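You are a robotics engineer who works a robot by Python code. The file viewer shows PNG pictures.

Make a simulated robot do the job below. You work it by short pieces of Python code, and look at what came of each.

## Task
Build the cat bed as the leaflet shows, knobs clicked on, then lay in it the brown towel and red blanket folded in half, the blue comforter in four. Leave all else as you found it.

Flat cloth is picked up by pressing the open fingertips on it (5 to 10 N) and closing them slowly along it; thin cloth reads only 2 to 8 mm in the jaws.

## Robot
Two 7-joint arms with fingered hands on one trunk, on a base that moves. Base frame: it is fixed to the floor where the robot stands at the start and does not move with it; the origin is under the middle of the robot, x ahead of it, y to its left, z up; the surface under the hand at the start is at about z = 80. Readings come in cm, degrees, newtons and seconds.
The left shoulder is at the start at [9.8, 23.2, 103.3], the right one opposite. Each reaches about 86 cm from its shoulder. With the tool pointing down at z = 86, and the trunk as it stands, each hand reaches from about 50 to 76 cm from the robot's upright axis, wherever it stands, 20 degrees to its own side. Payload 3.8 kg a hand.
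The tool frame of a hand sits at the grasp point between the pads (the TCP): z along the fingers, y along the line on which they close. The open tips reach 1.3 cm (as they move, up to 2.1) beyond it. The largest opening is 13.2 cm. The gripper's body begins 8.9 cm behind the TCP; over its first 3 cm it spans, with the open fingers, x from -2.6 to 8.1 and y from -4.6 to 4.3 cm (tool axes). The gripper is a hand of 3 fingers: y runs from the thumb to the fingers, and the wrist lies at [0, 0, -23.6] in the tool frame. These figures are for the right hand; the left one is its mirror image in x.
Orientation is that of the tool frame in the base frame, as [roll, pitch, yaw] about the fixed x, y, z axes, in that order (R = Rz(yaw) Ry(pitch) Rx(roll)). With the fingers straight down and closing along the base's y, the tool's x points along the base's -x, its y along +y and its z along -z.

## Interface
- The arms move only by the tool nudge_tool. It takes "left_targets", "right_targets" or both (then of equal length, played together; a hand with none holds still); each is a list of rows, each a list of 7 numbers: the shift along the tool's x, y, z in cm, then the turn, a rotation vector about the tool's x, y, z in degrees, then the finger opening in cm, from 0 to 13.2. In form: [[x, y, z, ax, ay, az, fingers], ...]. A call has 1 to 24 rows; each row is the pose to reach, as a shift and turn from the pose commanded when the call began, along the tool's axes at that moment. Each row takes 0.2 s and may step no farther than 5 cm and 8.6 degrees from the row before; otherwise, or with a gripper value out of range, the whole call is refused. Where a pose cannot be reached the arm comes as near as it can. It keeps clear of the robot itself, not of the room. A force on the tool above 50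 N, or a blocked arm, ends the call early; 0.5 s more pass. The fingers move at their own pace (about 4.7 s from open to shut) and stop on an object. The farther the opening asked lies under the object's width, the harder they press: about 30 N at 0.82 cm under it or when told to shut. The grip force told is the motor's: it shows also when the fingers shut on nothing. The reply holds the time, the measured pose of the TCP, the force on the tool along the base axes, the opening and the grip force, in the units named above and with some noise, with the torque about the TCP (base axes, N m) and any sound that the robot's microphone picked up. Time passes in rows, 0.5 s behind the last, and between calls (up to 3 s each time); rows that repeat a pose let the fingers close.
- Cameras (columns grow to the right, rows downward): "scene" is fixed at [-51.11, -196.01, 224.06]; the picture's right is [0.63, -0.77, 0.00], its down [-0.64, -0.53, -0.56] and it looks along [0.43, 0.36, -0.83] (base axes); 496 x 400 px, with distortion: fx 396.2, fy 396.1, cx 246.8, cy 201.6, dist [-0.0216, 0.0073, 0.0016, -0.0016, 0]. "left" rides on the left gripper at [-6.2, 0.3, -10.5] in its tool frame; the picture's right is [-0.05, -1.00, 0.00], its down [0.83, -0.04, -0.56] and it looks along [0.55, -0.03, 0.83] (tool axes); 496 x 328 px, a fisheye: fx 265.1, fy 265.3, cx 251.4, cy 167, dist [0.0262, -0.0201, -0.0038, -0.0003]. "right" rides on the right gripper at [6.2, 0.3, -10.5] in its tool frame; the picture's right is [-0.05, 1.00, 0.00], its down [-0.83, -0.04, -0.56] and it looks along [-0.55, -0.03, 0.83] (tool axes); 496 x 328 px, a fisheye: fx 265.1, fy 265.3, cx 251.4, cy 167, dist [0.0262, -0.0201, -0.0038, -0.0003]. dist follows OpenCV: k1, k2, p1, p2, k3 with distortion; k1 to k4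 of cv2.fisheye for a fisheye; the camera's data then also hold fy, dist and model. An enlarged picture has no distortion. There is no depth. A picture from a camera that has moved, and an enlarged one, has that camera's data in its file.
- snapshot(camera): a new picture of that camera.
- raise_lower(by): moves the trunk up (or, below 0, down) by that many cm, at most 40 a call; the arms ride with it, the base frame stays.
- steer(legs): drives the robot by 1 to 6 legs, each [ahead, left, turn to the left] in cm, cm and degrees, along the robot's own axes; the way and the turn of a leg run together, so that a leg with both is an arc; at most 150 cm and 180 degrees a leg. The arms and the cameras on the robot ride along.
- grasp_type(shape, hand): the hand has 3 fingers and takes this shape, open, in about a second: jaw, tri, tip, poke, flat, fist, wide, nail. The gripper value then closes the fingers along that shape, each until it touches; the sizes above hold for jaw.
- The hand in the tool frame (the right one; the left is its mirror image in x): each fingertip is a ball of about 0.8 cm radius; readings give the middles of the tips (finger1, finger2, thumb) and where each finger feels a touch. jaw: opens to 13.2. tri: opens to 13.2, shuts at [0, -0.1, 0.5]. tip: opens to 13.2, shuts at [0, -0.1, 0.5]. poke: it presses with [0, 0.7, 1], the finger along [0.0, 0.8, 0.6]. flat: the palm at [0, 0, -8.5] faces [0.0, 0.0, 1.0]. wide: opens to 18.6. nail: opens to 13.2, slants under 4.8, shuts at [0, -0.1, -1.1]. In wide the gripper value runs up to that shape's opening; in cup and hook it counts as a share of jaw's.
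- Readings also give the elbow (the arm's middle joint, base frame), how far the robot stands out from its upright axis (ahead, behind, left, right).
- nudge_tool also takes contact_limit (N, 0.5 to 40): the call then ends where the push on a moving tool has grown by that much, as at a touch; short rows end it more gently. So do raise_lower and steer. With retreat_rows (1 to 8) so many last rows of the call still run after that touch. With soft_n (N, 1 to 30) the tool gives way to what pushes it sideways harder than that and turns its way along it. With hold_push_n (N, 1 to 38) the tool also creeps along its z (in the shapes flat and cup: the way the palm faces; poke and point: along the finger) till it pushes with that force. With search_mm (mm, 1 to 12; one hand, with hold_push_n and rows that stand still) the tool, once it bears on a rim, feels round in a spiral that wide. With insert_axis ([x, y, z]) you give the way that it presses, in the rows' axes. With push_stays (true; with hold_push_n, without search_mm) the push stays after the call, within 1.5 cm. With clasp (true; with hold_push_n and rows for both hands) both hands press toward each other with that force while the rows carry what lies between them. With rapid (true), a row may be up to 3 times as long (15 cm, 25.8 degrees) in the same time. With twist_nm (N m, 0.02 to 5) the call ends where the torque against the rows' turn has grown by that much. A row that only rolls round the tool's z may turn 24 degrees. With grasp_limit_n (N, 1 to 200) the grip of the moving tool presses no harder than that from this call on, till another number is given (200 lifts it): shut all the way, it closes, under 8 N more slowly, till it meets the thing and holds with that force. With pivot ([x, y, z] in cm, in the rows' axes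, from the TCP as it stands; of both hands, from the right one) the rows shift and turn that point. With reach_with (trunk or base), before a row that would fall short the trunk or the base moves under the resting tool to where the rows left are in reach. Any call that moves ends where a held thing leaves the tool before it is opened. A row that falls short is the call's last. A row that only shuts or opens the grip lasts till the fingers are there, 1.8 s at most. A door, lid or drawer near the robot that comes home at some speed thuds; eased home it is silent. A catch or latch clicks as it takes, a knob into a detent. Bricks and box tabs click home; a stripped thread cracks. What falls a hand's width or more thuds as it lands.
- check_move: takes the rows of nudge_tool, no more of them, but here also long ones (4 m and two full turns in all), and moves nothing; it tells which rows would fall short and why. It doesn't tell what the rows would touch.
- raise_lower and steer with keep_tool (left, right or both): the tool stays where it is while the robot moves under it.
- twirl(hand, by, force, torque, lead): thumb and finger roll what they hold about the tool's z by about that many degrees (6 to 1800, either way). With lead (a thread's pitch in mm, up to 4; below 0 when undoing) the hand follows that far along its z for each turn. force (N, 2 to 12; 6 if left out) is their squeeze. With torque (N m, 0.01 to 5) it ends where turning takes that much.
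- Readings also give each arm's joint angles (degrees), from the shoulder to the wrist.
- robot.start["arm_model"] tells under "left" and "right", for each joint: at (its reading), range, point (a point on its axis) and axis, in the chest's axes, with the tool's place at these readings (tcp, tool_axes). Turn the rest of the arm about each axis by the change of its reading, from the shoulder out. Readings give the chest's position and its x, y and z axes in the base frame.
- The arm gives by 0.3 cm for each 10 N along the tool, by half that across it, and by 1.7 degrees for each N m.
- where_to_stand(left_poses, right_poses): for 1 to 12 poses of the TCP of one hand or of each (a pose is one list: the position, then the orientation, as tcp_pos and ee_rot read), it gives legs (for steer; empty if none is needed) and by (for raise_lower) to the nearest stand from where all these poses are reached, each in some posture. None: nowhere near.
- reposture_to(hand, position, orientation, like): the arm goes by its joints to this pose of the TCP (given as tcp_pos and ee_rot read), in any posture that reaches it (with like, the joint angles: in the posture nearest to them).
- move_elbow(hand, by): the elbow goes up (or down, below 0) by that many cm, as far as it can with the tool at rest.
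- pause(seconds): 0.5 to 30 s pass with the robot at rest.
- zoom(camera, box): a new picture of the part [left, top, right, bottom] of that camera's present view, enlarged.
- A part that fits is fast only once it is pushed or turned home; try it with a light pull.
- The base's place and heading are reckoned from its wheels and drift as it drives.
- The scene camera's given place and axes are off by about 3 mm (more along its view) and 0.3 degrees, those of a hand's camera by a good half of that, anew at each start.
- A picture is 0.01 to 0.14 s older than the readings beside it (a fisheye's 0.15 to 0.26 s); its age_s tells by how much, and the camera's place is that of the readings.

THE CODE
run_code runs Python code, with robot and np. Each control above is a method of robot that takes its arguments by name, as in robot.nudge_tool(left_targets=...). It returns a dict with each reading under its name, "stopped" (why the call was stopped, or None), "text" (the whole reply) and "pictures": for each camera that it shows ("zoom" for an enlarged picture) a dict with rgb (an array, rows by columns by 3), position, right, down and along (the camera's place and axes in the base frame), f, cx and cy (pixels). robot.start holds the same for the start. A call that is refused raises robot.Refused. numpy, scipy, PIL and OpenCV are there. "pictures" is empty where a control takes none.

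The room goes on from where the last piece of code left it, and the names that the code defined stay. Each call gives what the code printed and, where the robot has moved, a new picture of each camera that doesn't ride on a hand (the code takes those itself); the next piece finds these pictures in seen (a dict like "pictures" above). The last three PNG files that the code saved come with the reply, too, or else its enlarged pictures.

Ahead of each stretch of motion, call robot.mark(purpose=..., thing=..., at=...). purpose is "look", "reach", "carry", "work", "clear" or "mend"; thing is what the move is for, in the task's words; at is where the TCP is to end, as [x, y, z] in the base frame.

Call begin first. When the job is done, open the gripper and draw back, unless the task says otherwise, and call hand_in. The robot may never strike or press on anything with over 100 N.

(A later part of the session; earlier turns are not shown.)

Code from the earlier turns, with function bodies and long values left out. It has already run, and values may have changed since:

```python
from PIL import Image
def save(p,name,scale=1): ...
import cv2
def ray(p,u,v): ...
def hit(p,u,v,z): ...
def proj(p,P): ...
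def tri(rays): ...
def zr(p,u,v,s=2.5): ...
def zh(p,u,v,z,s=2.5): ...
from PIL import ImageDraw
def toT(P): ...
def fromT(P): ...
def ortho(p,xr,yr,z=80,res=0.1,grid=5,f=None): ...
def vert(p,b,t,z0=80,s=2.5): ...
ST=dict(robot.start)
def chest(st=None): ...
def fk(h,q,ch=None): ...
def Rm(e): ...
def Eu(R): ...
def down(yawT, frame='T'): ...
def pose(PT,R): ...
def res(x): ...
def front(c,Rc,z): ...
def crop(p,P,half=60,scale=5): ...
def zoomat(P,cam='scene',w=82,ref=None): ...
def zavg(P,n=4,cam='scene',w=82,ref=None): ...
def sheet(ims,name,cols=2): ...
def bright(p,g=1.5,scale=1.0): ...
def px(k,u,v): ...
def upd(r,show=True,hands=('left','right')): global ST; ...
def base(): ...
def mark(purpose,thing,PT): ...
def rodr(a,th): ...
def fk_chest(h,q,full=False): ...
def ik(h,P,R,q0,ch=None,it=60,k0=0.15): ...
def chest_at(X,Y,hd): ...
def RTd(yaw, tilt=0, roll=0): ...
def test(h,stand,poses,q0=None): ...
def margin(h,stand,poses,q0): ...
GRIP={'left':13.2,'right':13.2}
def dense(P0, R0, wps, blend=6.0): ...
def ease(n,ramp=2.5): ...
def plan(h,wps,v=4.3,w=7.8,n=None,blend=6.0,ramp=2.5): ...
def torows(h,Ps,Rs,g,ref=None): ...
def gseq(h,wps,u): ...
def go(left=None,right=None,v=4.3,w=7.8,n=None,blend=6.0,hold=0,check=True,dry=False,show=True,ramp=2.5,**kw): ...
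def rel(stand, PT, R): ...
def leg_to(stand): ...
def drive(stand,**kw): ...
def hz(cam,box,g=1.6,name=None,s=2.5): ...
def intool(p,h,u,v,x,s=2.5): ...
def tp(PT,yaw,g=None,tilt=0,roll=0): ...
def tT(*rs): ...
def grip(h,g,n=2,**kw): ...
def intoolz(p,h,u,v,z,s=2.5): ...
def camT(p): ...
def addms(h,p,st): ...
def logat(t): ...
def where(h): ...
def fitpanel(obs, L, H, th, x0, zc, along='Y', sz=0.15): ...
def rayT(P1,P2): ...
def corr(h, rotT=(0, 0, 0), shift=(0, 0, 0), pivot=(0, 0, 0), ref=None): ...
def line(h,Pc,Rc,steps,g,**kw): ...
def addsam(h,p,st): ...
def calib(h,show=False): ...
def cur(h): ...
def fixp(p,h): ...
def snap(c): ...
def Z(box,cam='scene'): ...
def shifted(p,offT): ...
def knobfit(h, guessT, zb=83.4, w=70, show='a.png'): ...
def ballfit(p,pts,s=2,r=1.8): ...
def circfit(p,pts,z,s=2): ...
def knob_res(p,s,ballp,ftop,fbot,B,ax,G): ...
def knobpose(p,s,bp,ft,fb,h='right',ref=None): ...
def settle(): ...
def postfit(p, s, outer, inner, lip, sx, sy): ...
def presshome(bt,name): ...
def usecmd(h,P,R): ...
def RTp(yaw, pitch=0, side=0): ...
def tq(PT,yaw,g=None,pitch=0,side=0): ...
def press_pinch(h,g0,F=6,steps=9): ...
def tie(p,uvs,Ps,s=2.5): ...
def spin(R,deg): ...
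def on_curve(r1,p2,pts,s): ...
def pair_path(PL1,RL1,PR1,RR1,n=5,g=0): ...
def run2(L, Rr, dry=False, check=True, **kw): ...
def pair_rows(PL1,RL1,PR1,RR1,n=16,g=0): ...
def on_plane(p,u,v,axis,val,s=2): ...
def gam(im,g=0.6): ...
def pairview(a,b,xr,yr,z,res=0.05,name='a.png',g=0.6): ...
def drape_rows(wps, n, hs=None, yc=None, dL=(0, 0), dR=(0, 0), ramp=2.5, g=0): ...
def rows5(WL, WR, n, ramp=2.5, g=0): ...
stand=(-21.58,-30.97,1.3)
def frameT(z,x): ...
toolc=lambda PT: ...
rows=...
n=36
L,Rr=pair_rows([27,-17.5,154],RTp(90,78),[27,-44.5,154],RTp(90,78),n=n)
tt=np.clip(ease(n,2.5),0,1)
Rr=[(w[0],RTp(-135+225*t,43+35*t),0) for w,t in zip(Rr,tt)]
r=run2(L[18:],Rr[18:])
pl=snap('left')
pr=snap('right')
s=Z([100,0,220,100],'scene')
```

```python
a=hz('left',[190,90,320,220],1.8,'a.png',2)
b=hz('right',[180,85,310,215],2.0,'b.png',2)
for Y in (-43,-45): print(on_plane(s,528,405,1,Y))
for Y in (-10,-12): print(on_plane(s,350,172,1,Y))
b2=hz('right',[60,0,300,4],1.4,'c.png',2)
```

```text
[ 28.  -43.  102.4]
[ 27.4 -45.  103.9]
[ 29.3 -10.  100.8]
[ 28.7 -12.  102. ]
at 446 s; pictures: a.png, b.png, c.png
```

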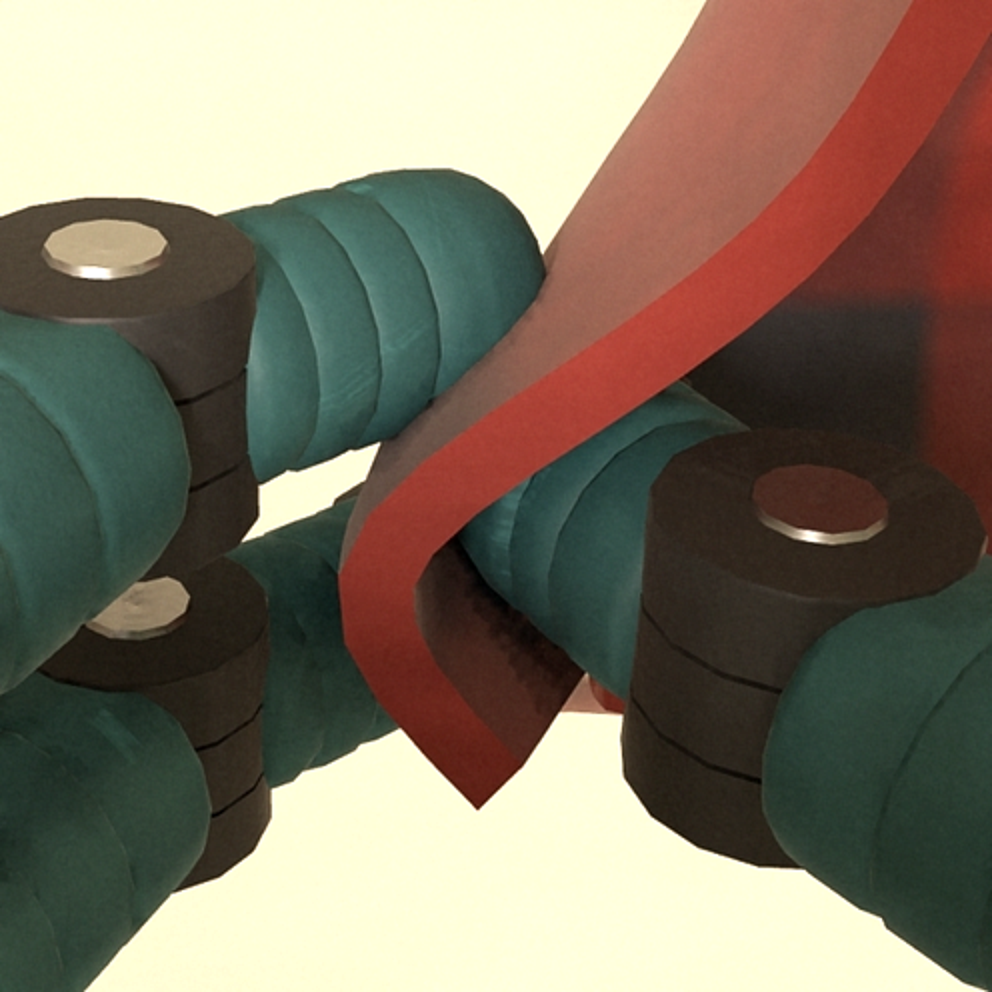

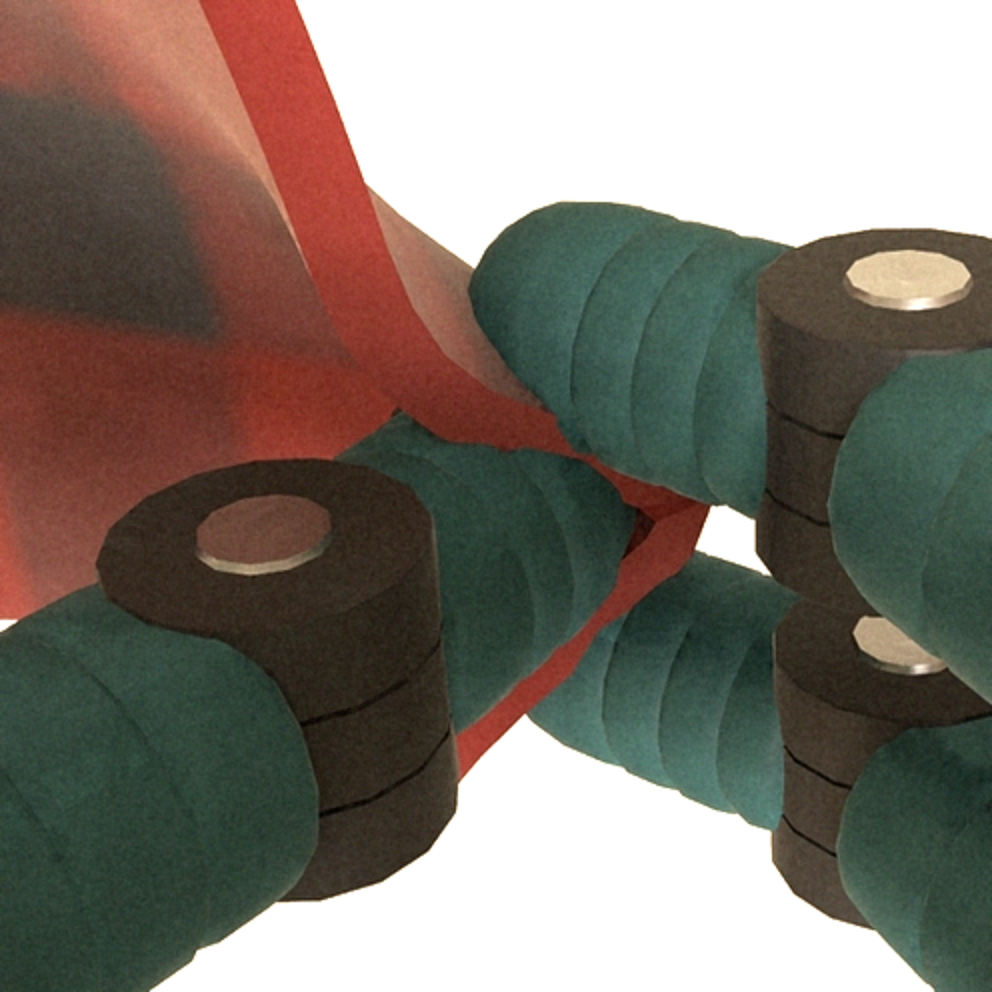

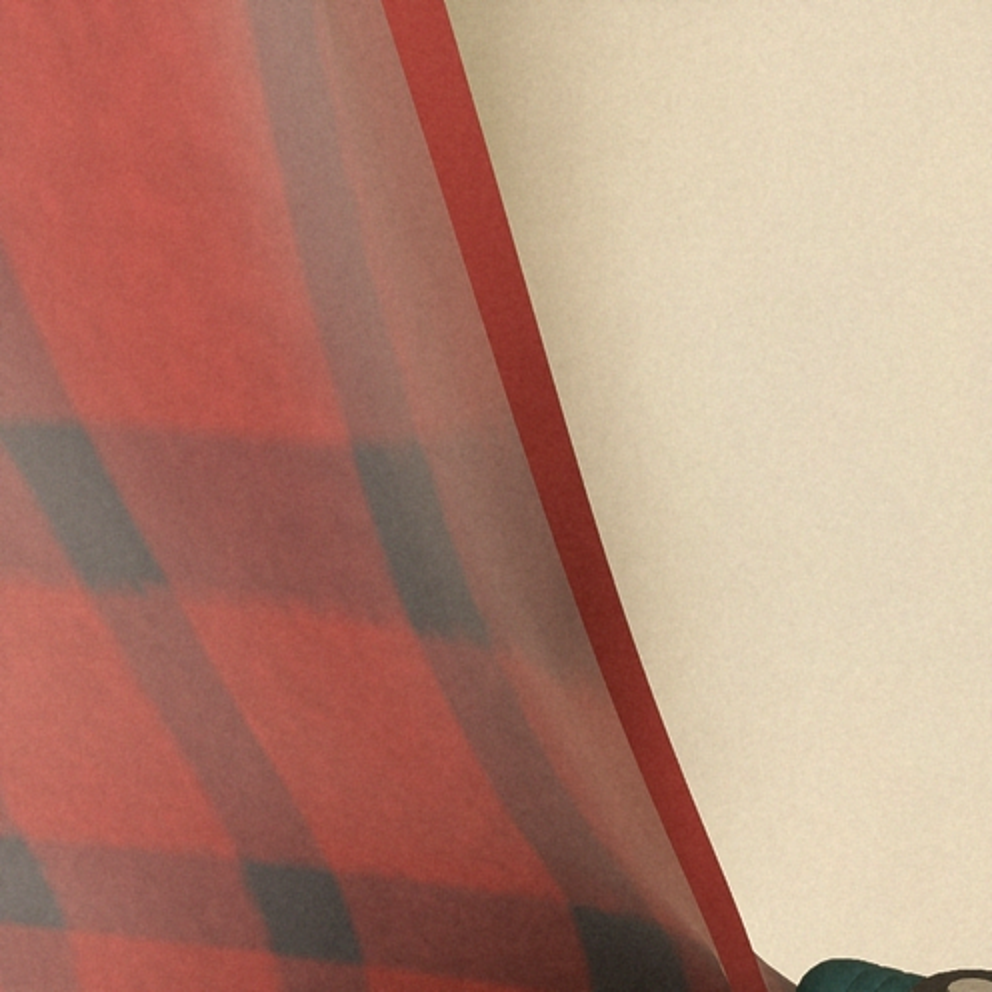

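```python
mark('carry','red blanket',[26,-96.5,154])
r=drive((-22.8,-109.6,0))
where('left');where('right')
print(ST['left_fingertips'],ST['right_fingertips'])
s1=Z([205,5,275,65],'scene'); bright(s1,1.6,2).save('a.png')
P,R=cur('right'); tr_=[P+R@np.array(t) for t in ST['right_fingertips']]
print((proj(s1,np.array(tr_))*2).round(0), [toT(t) for t in tr_])
s=Z([170,0,310,190],'scene'); bright(s,1.3,2).save('b.png')
b=hz('right',[180,85,310,215],2.0,'c.png',2)
```

```text
leg [-2.1, -78.6, -1.3]
t 453.7 stopped: None
  left T [ 25.7  -97.46 153.95] rotT [101.9   0.3  88.9] F(T) [-1.7 -0.7 -2.1] tq [ 0.   -0.31  0.11] w 0.0 gf 29.7 q [152.4, 64.8, -73.4, 94.9, -108.7, 85.7, -117.7]
  right T [  25.19 -124.4   154.02] rotT [101.9   0.1  89. ] F(T) [ 0.1  0.  -0.6] tq [0.04 0.03 0.06] w 0.0 gf 29.9 q [154.7, 67.7, -76.2, 96.5, -107.8, 86.3, -117.9]
base (array([ -22.91, -109.95]), 0.1999999999999993)
left T [ 25.71 -97.48 153.93] rotT [101.94   0.27  88.9 ]
right T [  25.19 -124.41  154.02] rotT [101.88   0.05  89.04]
[[-1.17, 0.42, 0.54], [1.18, 0.38, 0.63], [0.06, -0.75, 0.33]] [[1.23, 0.28, 0.46], [-1.16, 0.33, 0.33], [-0.01, -0.52, 0.13]]
[[507. 495.]
 [556. 549.]
 [516. 558.]] [array([  25.72, -123.19,  154.2 ]), array([  25.56, -125.57,  154.28]), array([  25.21, -124.42,  153.49])]
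at 455 s; pictures: scene, a.png, b.png, c.png
```

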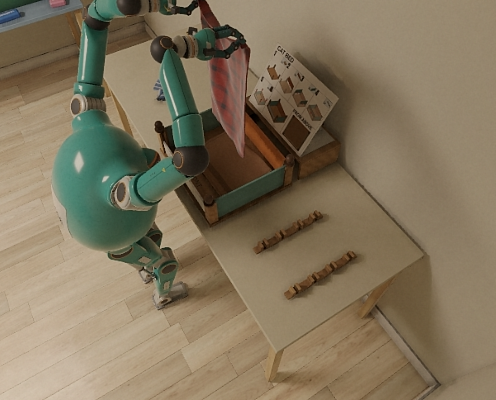

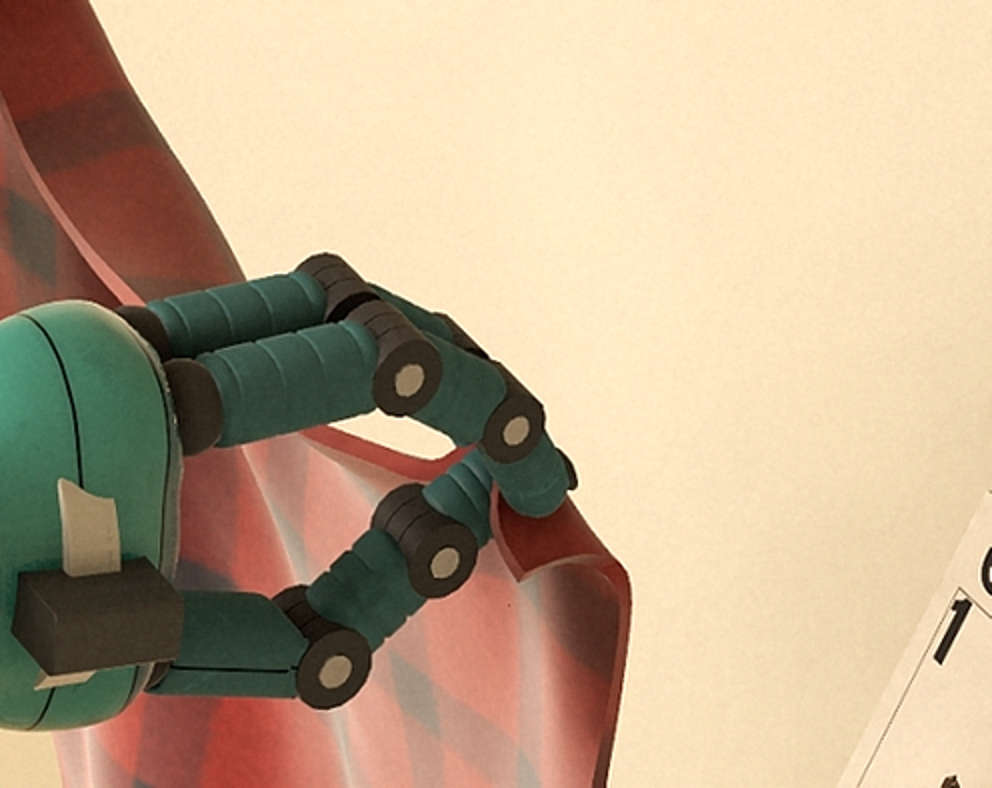

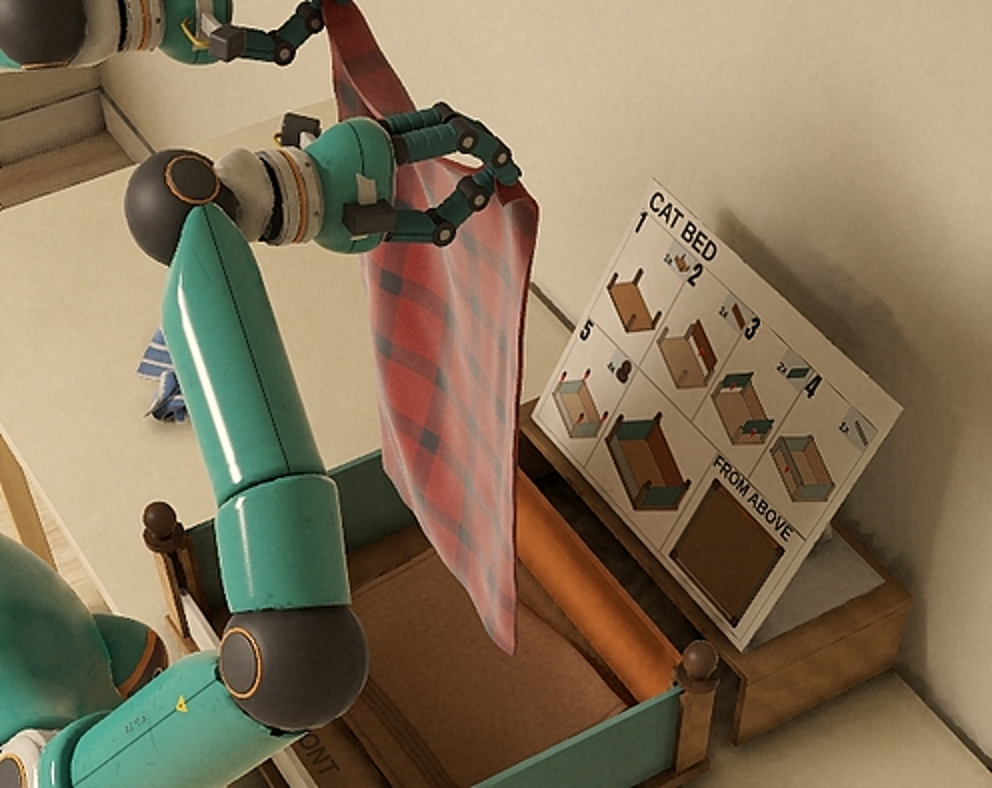

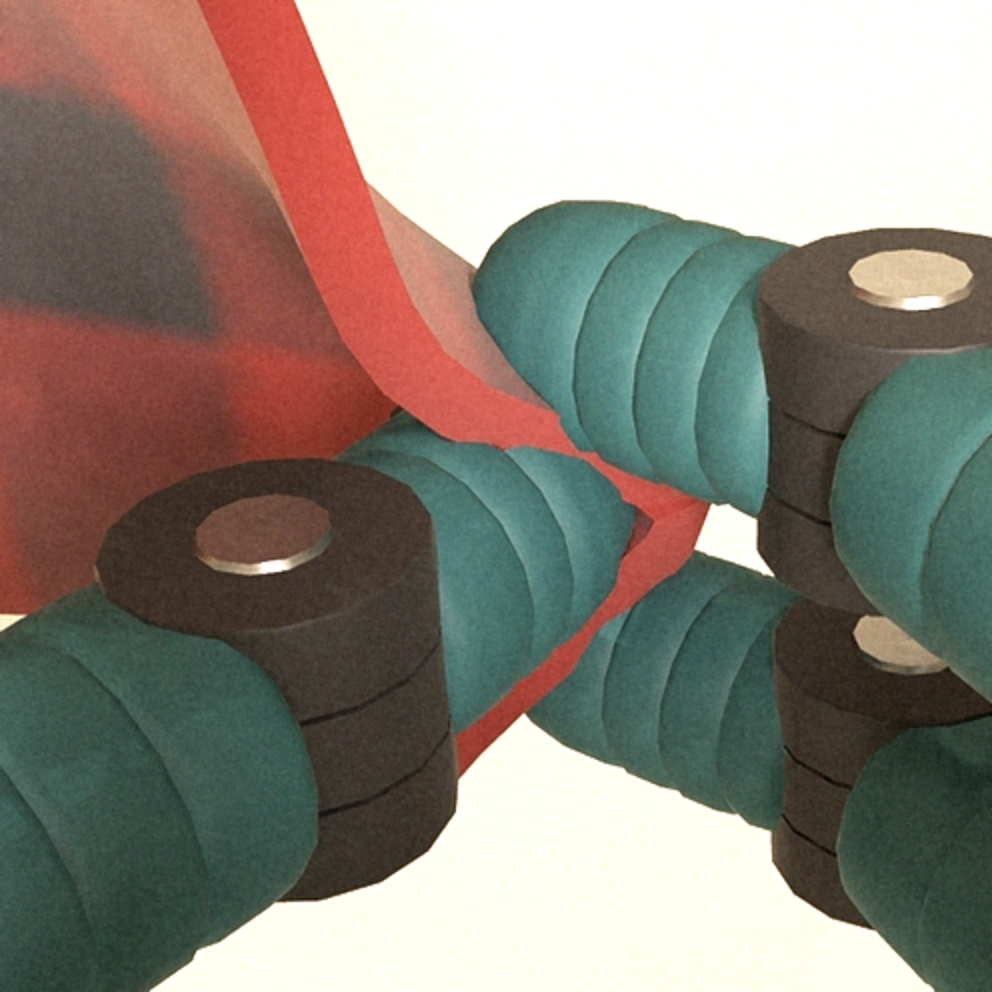

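```python
offs=[toT(t)-on_plane(s1,*uv,2,toT(t)[2]-0.2) for uv,t in (((533,478),tr_[1]),((470,482),tr_[2]))]; print(offs)
off=np.mean(offs,0)
for Y in (-123,-124,-125): print('right corner',on_plane(s,513,655,1,Y))
for Y in (-91,-92): print('left corner',on_plane(s,385,468,1,Y))
stand=(-22.91,-109.95,0.2); YC=-107.15+off[1]; HS=14.2; print('YC',YC)
assert -112<YC<-108
mark('carry','red blanket',[10,YC+HS,138.5])
L,Rr=pair_rows([10+off[0]+1,YC+HS,138.0],RTp(90,55),[10+off[0]+1,YC-HS,138.8],RTp(90,55),n=18)
r=run2(L,Rr)
a=hz('left',[300,0,496,200],1.6,'b.png',2); b=hz('right',[0,0,196,200],1.6); pairview(a,b,(2,26),(-136,-84),82.8)
```

```text
[array([-1.04, -2.77,  0.18]), array([-0.69, -3.32,  0.19])]
right corner [  26.6 -123.   101.6]
right corner [  26.  -124.   102.9]
right corner [  25.4 -125.   104.3]
left corner [ 29.6 -91.   99. ]
left corner [ 29.1 -92.  100. ]
YC -110.1955779184368
hands apart 27.0..28.4 rows 18
left max step 1.4 cm 1.5 deg
right max step 1.3 cm 1.5 deg
t 458.6 stopped: None
  left T [ 10.08 -95.94 138.  ] rotT [124.7   0.1  90.2] F(T) [-1.1 -1.3 -1.8] tq [ 0.03 -0.3   0.08] w 0.0 gf 30.4 q [155.5, 74.5, -66.5, 123.1, -77.5, 102.3, -96.2]
  right T [  10.15 -124.34  138.79] rotT [124.8   0.1  89.9] F(T) [ 0.   0.5 -0.7] tq [ 0.01 -0.05  0.02] w 0.0 gf 29.4 q [155.0, 75.3, -65.3, 121.8, -77.3, 103.7, -98.2]
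   * left joints allow a turn about the tool's z of : [70.0, -270.0]
   * right joints allow a turn about the tool's z of : [270.0, -70.0]
at 459 s; pictures: scene, b.png, a.png
```

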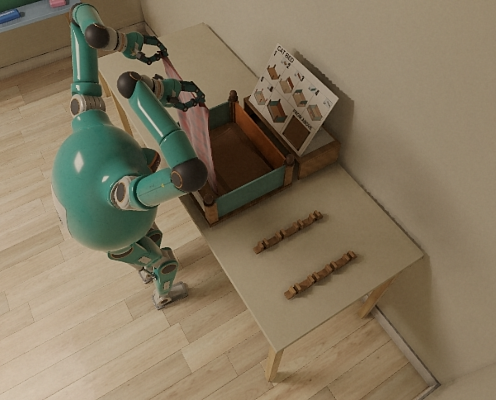

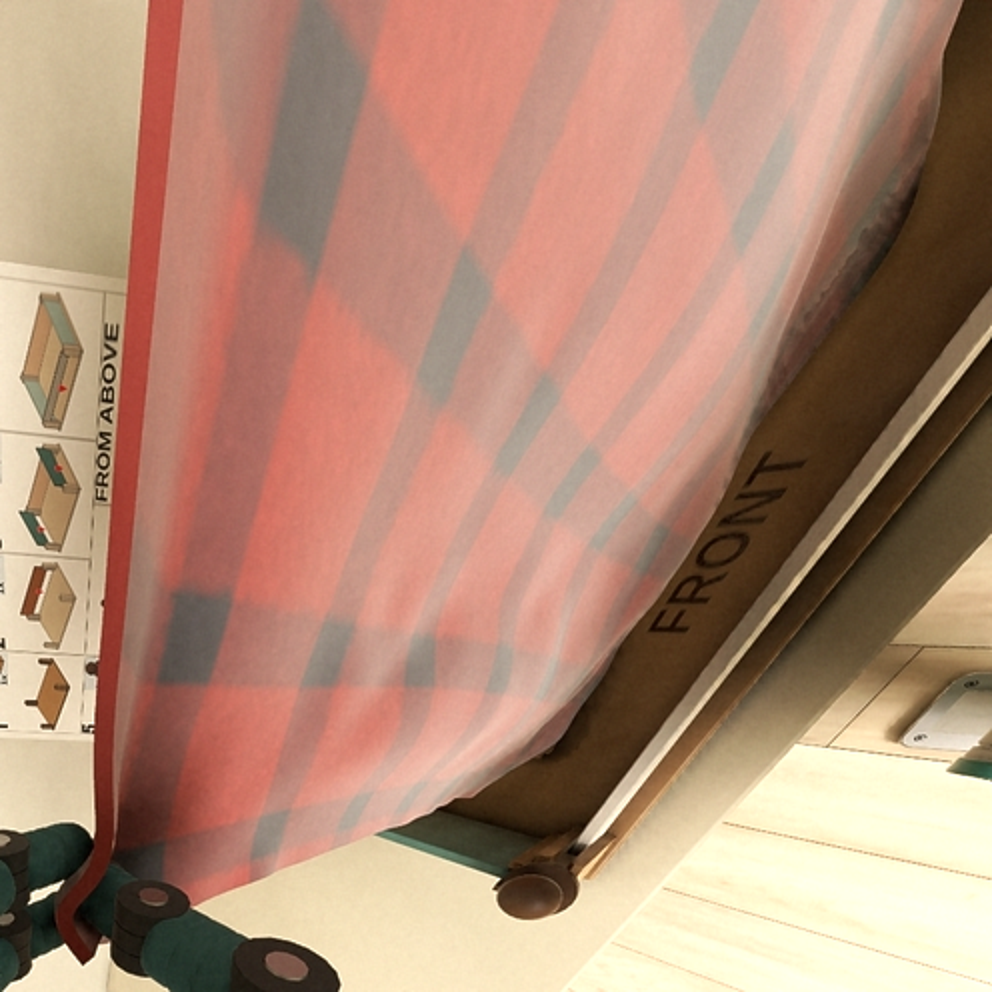

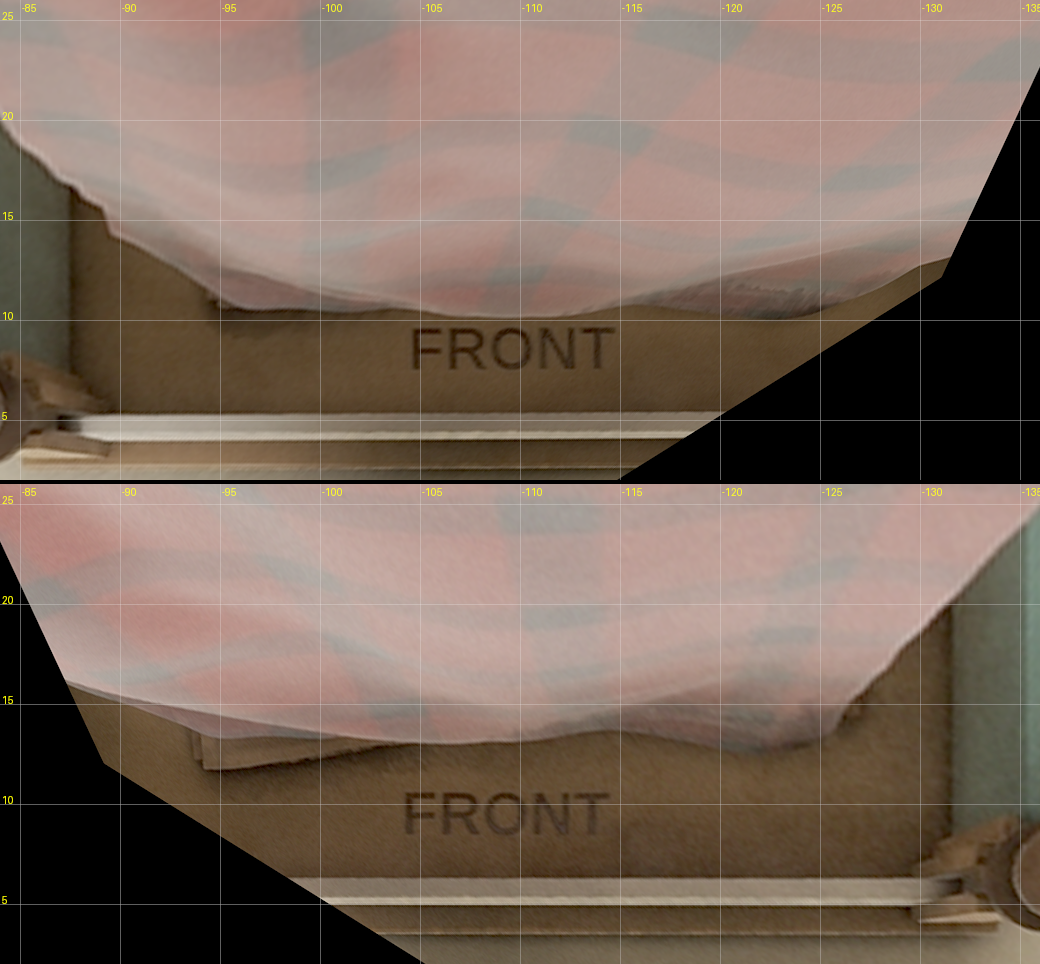

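```python
a=hz('left',[300,0,496,200],1.6); b=hz('right',[0,0,196,200],1.6); pairview(a,b,(2,24),(-136,-84),85.5,g=0.8)
s=Z([170,110,260,220],'scene'); bright(s,1.6,2).save('b.png')
b2=hz('right',[0,40,90,130],1.8,'c.png',2)
```

```text
at 461 s; pictures: a.png, b.png, c.png
```

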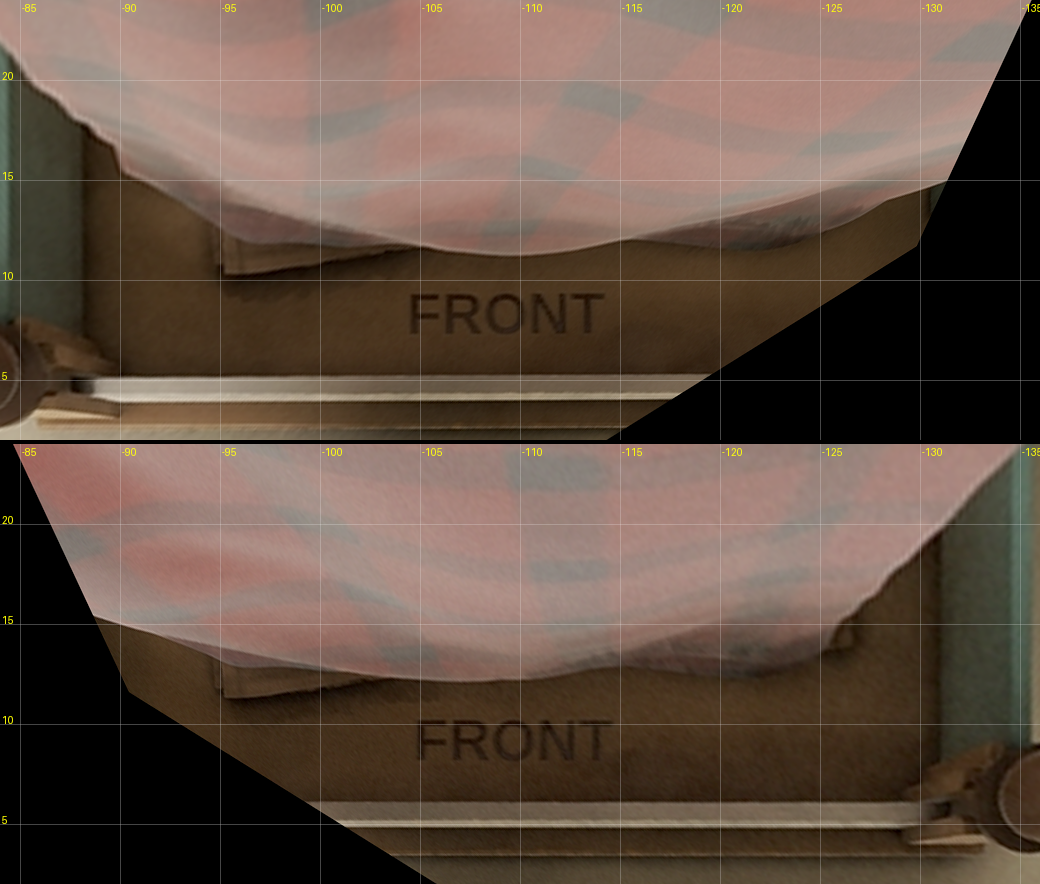

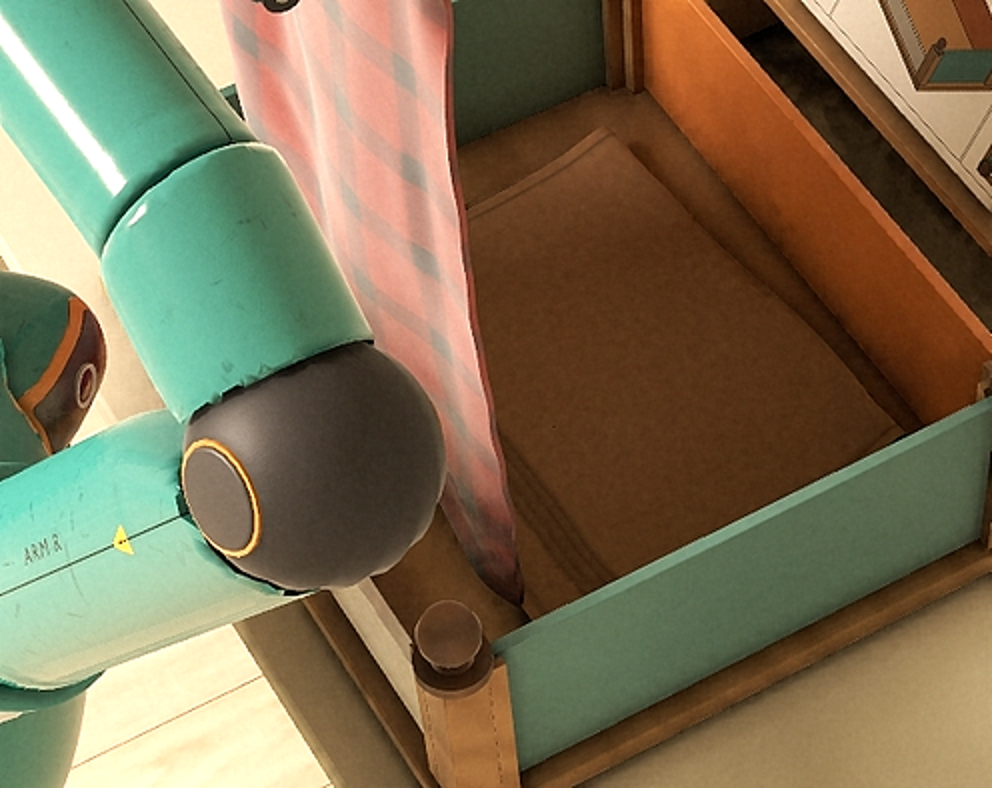

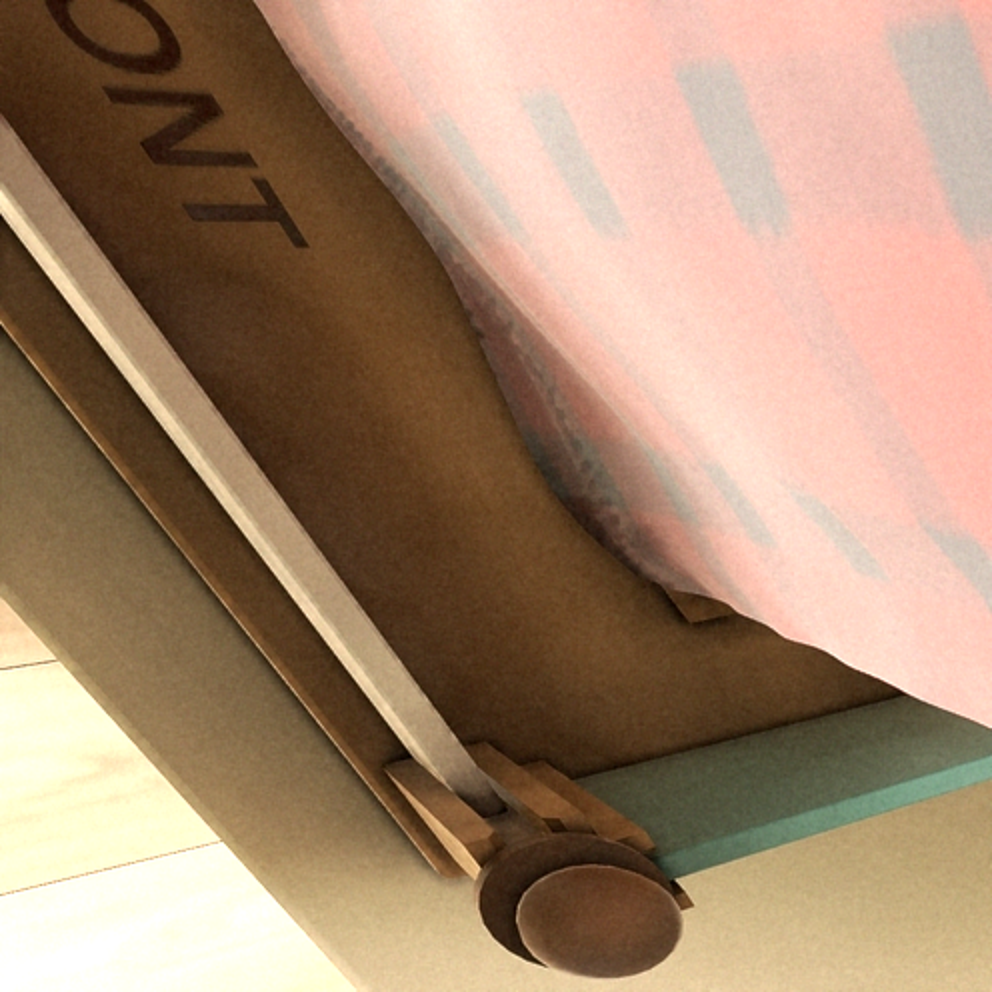

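```python
so=shifted(s,np.array([off[0],off[1],0.2]))
print(tT(zr(so,522,604,2),zr(b2,655,582,2)))
for Y in (-125,-126,-127): print(on_plane(so,522,604,1,Y))
a2=hz('left',[410,50,490,130],1.8,'a.png',2)
b3=hz('right',[60,0,140,2],1.8,'b.png',2)
```

```text
(array([  13.55, -125.16,   84.24]), [0.32, 0.32])
[  13.3 -125.    84. ]
[  12.8 -126.    85.5]
[  12.4 -127.    87.1]
at 461 s; pictures: a.png, b.png
```

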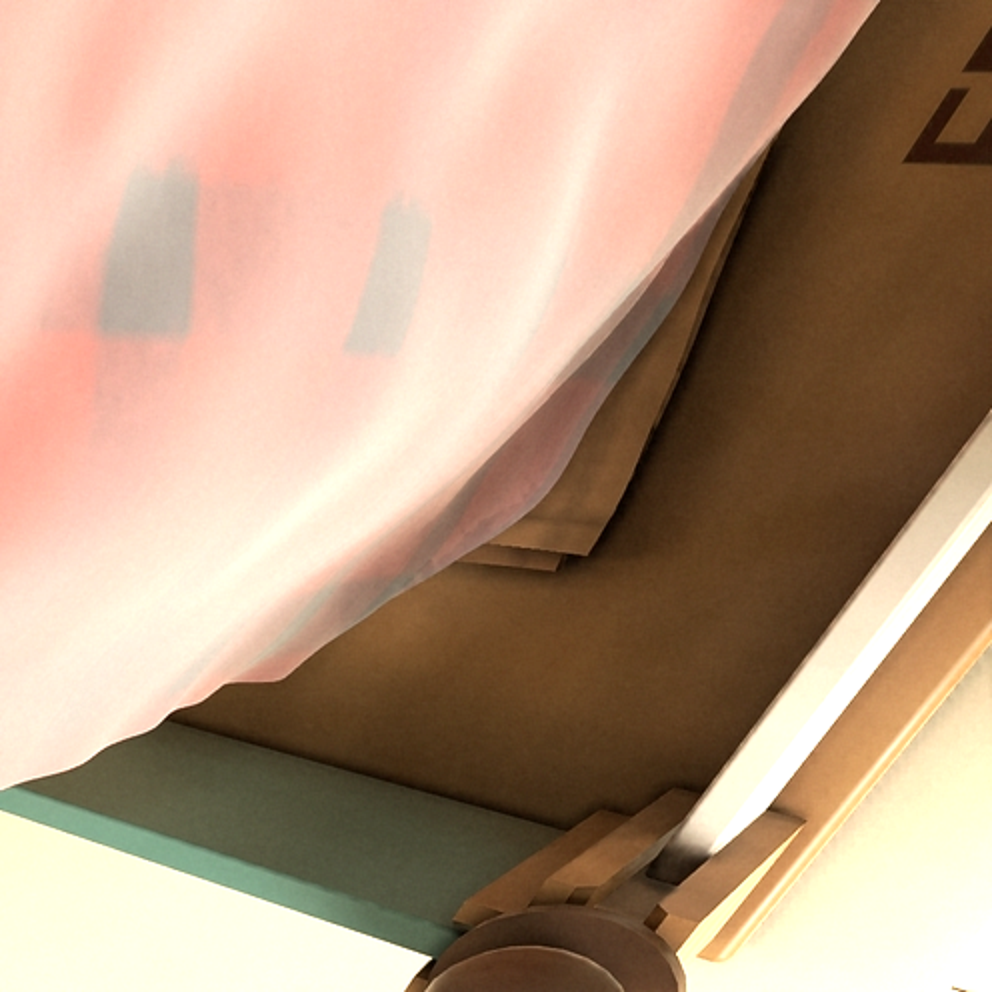

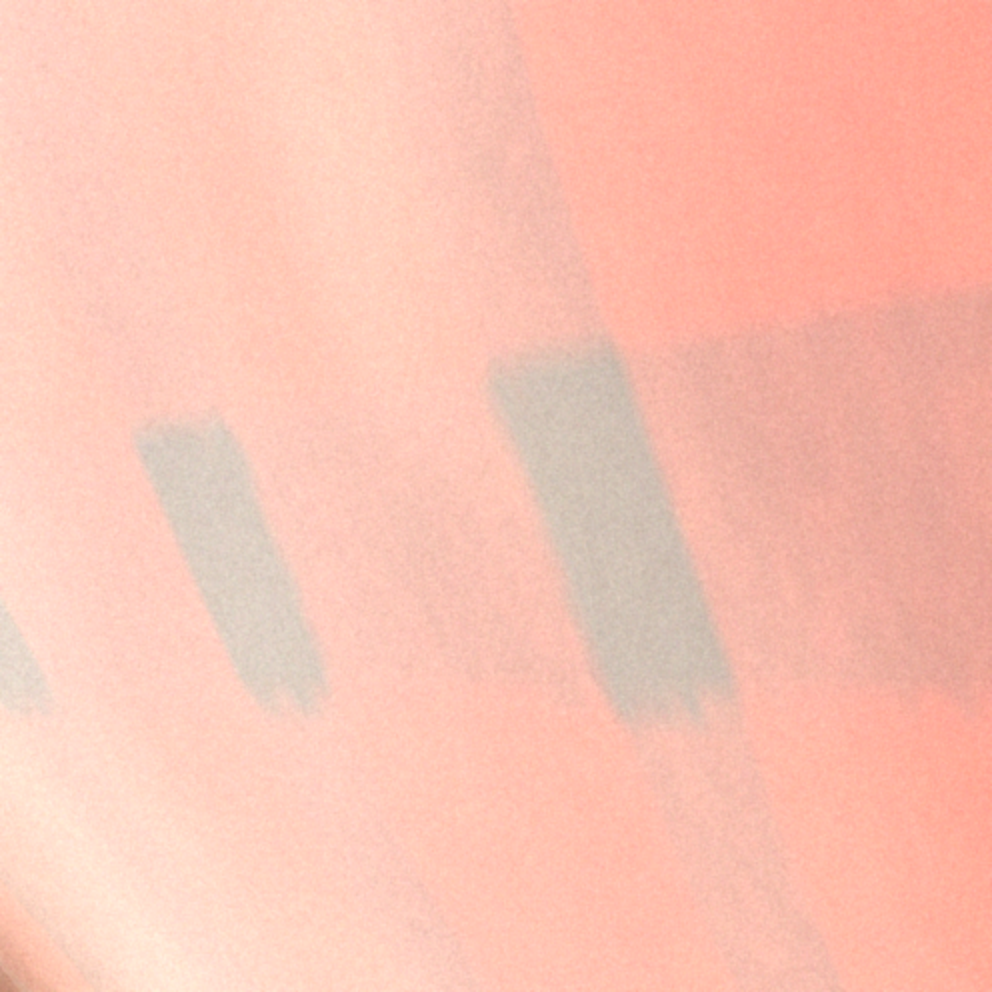

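```python
def facing(p,X,yr,zr_,res=0.06):
    ys=np.arange(yr[1],yr[0],-res); zs=np.arange(zr_[1],zr_[0],-res); Zg,Yg=np.meshgrid(zs,ys,indexing='ij')
    Pw=fromT(np.stack([np.full(Zg.size,X),Yg.ravel(),Zg.ravel()],-1)); uv=proj(p,Pw).reshape(Zg.shape+(2,)).astype(np.float32)
    im=Image.fromarray(cv2.remap(np.asarray(p['rgb']).astype(np.uint8),uv[...,0],uv[...,1],cv2.INTER_CUBIC)); d_=ImageDraw.Draw(im,'RGBA')
    for z in np.arange(np.ceil(zr_[0]/5)*5,zr_[1],5): r_=(zr_[1]-z)/res; d_.line([(0,r_),(im.width,r_)],fill=(255,255,255,50)); d_.text((2,r_-10),'%g'%z,fill=(255,255,0,255))
    for y in np.arange(np.ceil(yr[0]/5)*5,yr[1],5): c_=(yr[1]-y)/res; d_.line([(c_,0),(c_,im.height)],fill=(255,255,255,50)); d_.text((c_+2,2),'%g'%y,fill=(255,255,0,255))
    return im
a=hz('left',[230,0,496,200],1.6); b=hz('right',[0,0,266,200],1.6)
A=facing(a,13.0,(-132,-88),(84,142),0.08); Bm=facing(b,13.6,(-132,-88),(84,142),0.08)
im=Image.new('RGB',(A.width*2+4,A.height)); im.paste(A,(0,0)); im.paste(Bm,(A.width+4,0)); im.save('a.png')
```

```text
at 461 s; pictures: a.png
```

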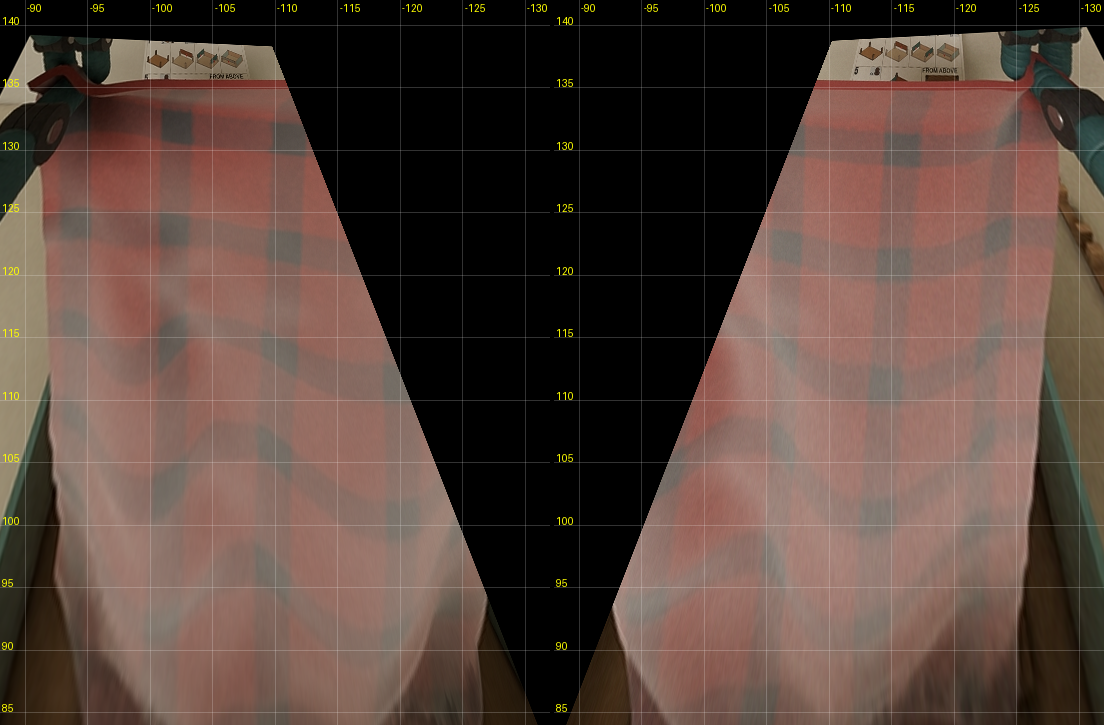

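```python
mark('work','red blanket (lay the lower half on the towel)',[20.5,YC+HS,133])
L,Rr=drape_rows([(9.2,137.6,55),(10,136.8,55),(13.3,136.3,55),(17,135.3,55),(20.5,133.4,54)],15,dL=(0,-0.8),yc=YC)
r=run2(L,Rr)
a=hz('left',[340,0,496,170],1.6,'b.png',2); b=hz('right',[0,0,156,170],1.6,'c.png',2); pairview(a,b,(2,26),(-136,-84),83.3,g=0.7)
```

```text
hands apart 28.4..28.4 rows 15
left max step 1.1 cm 0.3 deg
right max step 1.1 cm 0.3 deg
t 464.1 stopped: None
  left T [ 20.48 -95.99 132.56] rotT [126.3  -0.1  89.8] F(T) [-1.2 -1.2 -1.8] tq [ 0.04 -0.32  0.08] w 0.0 gf 30.1 q [142.8, 73.7, -73.6, 121.5, -91.6, 91.3, -100.7]
  right T [  20.39 -124.38  133.4 ] rotT [126.1   0.   90. ] F(T) [-0.   0.4 -0.7] tq [ 0.01 -0.06  0.03] w 0.0 gf 30.2 q [142.7, 75.0, -72.4, 121.0, -91.1, 92.5, -102.1]
   * left joints allow a turn about the tool's z of : [70.0, -270.0]
   * right joints allow a turn about the tool's z of : [270.0, -70.0]
at 465 s; pictures: scene, b.png, c.png, a.png
```

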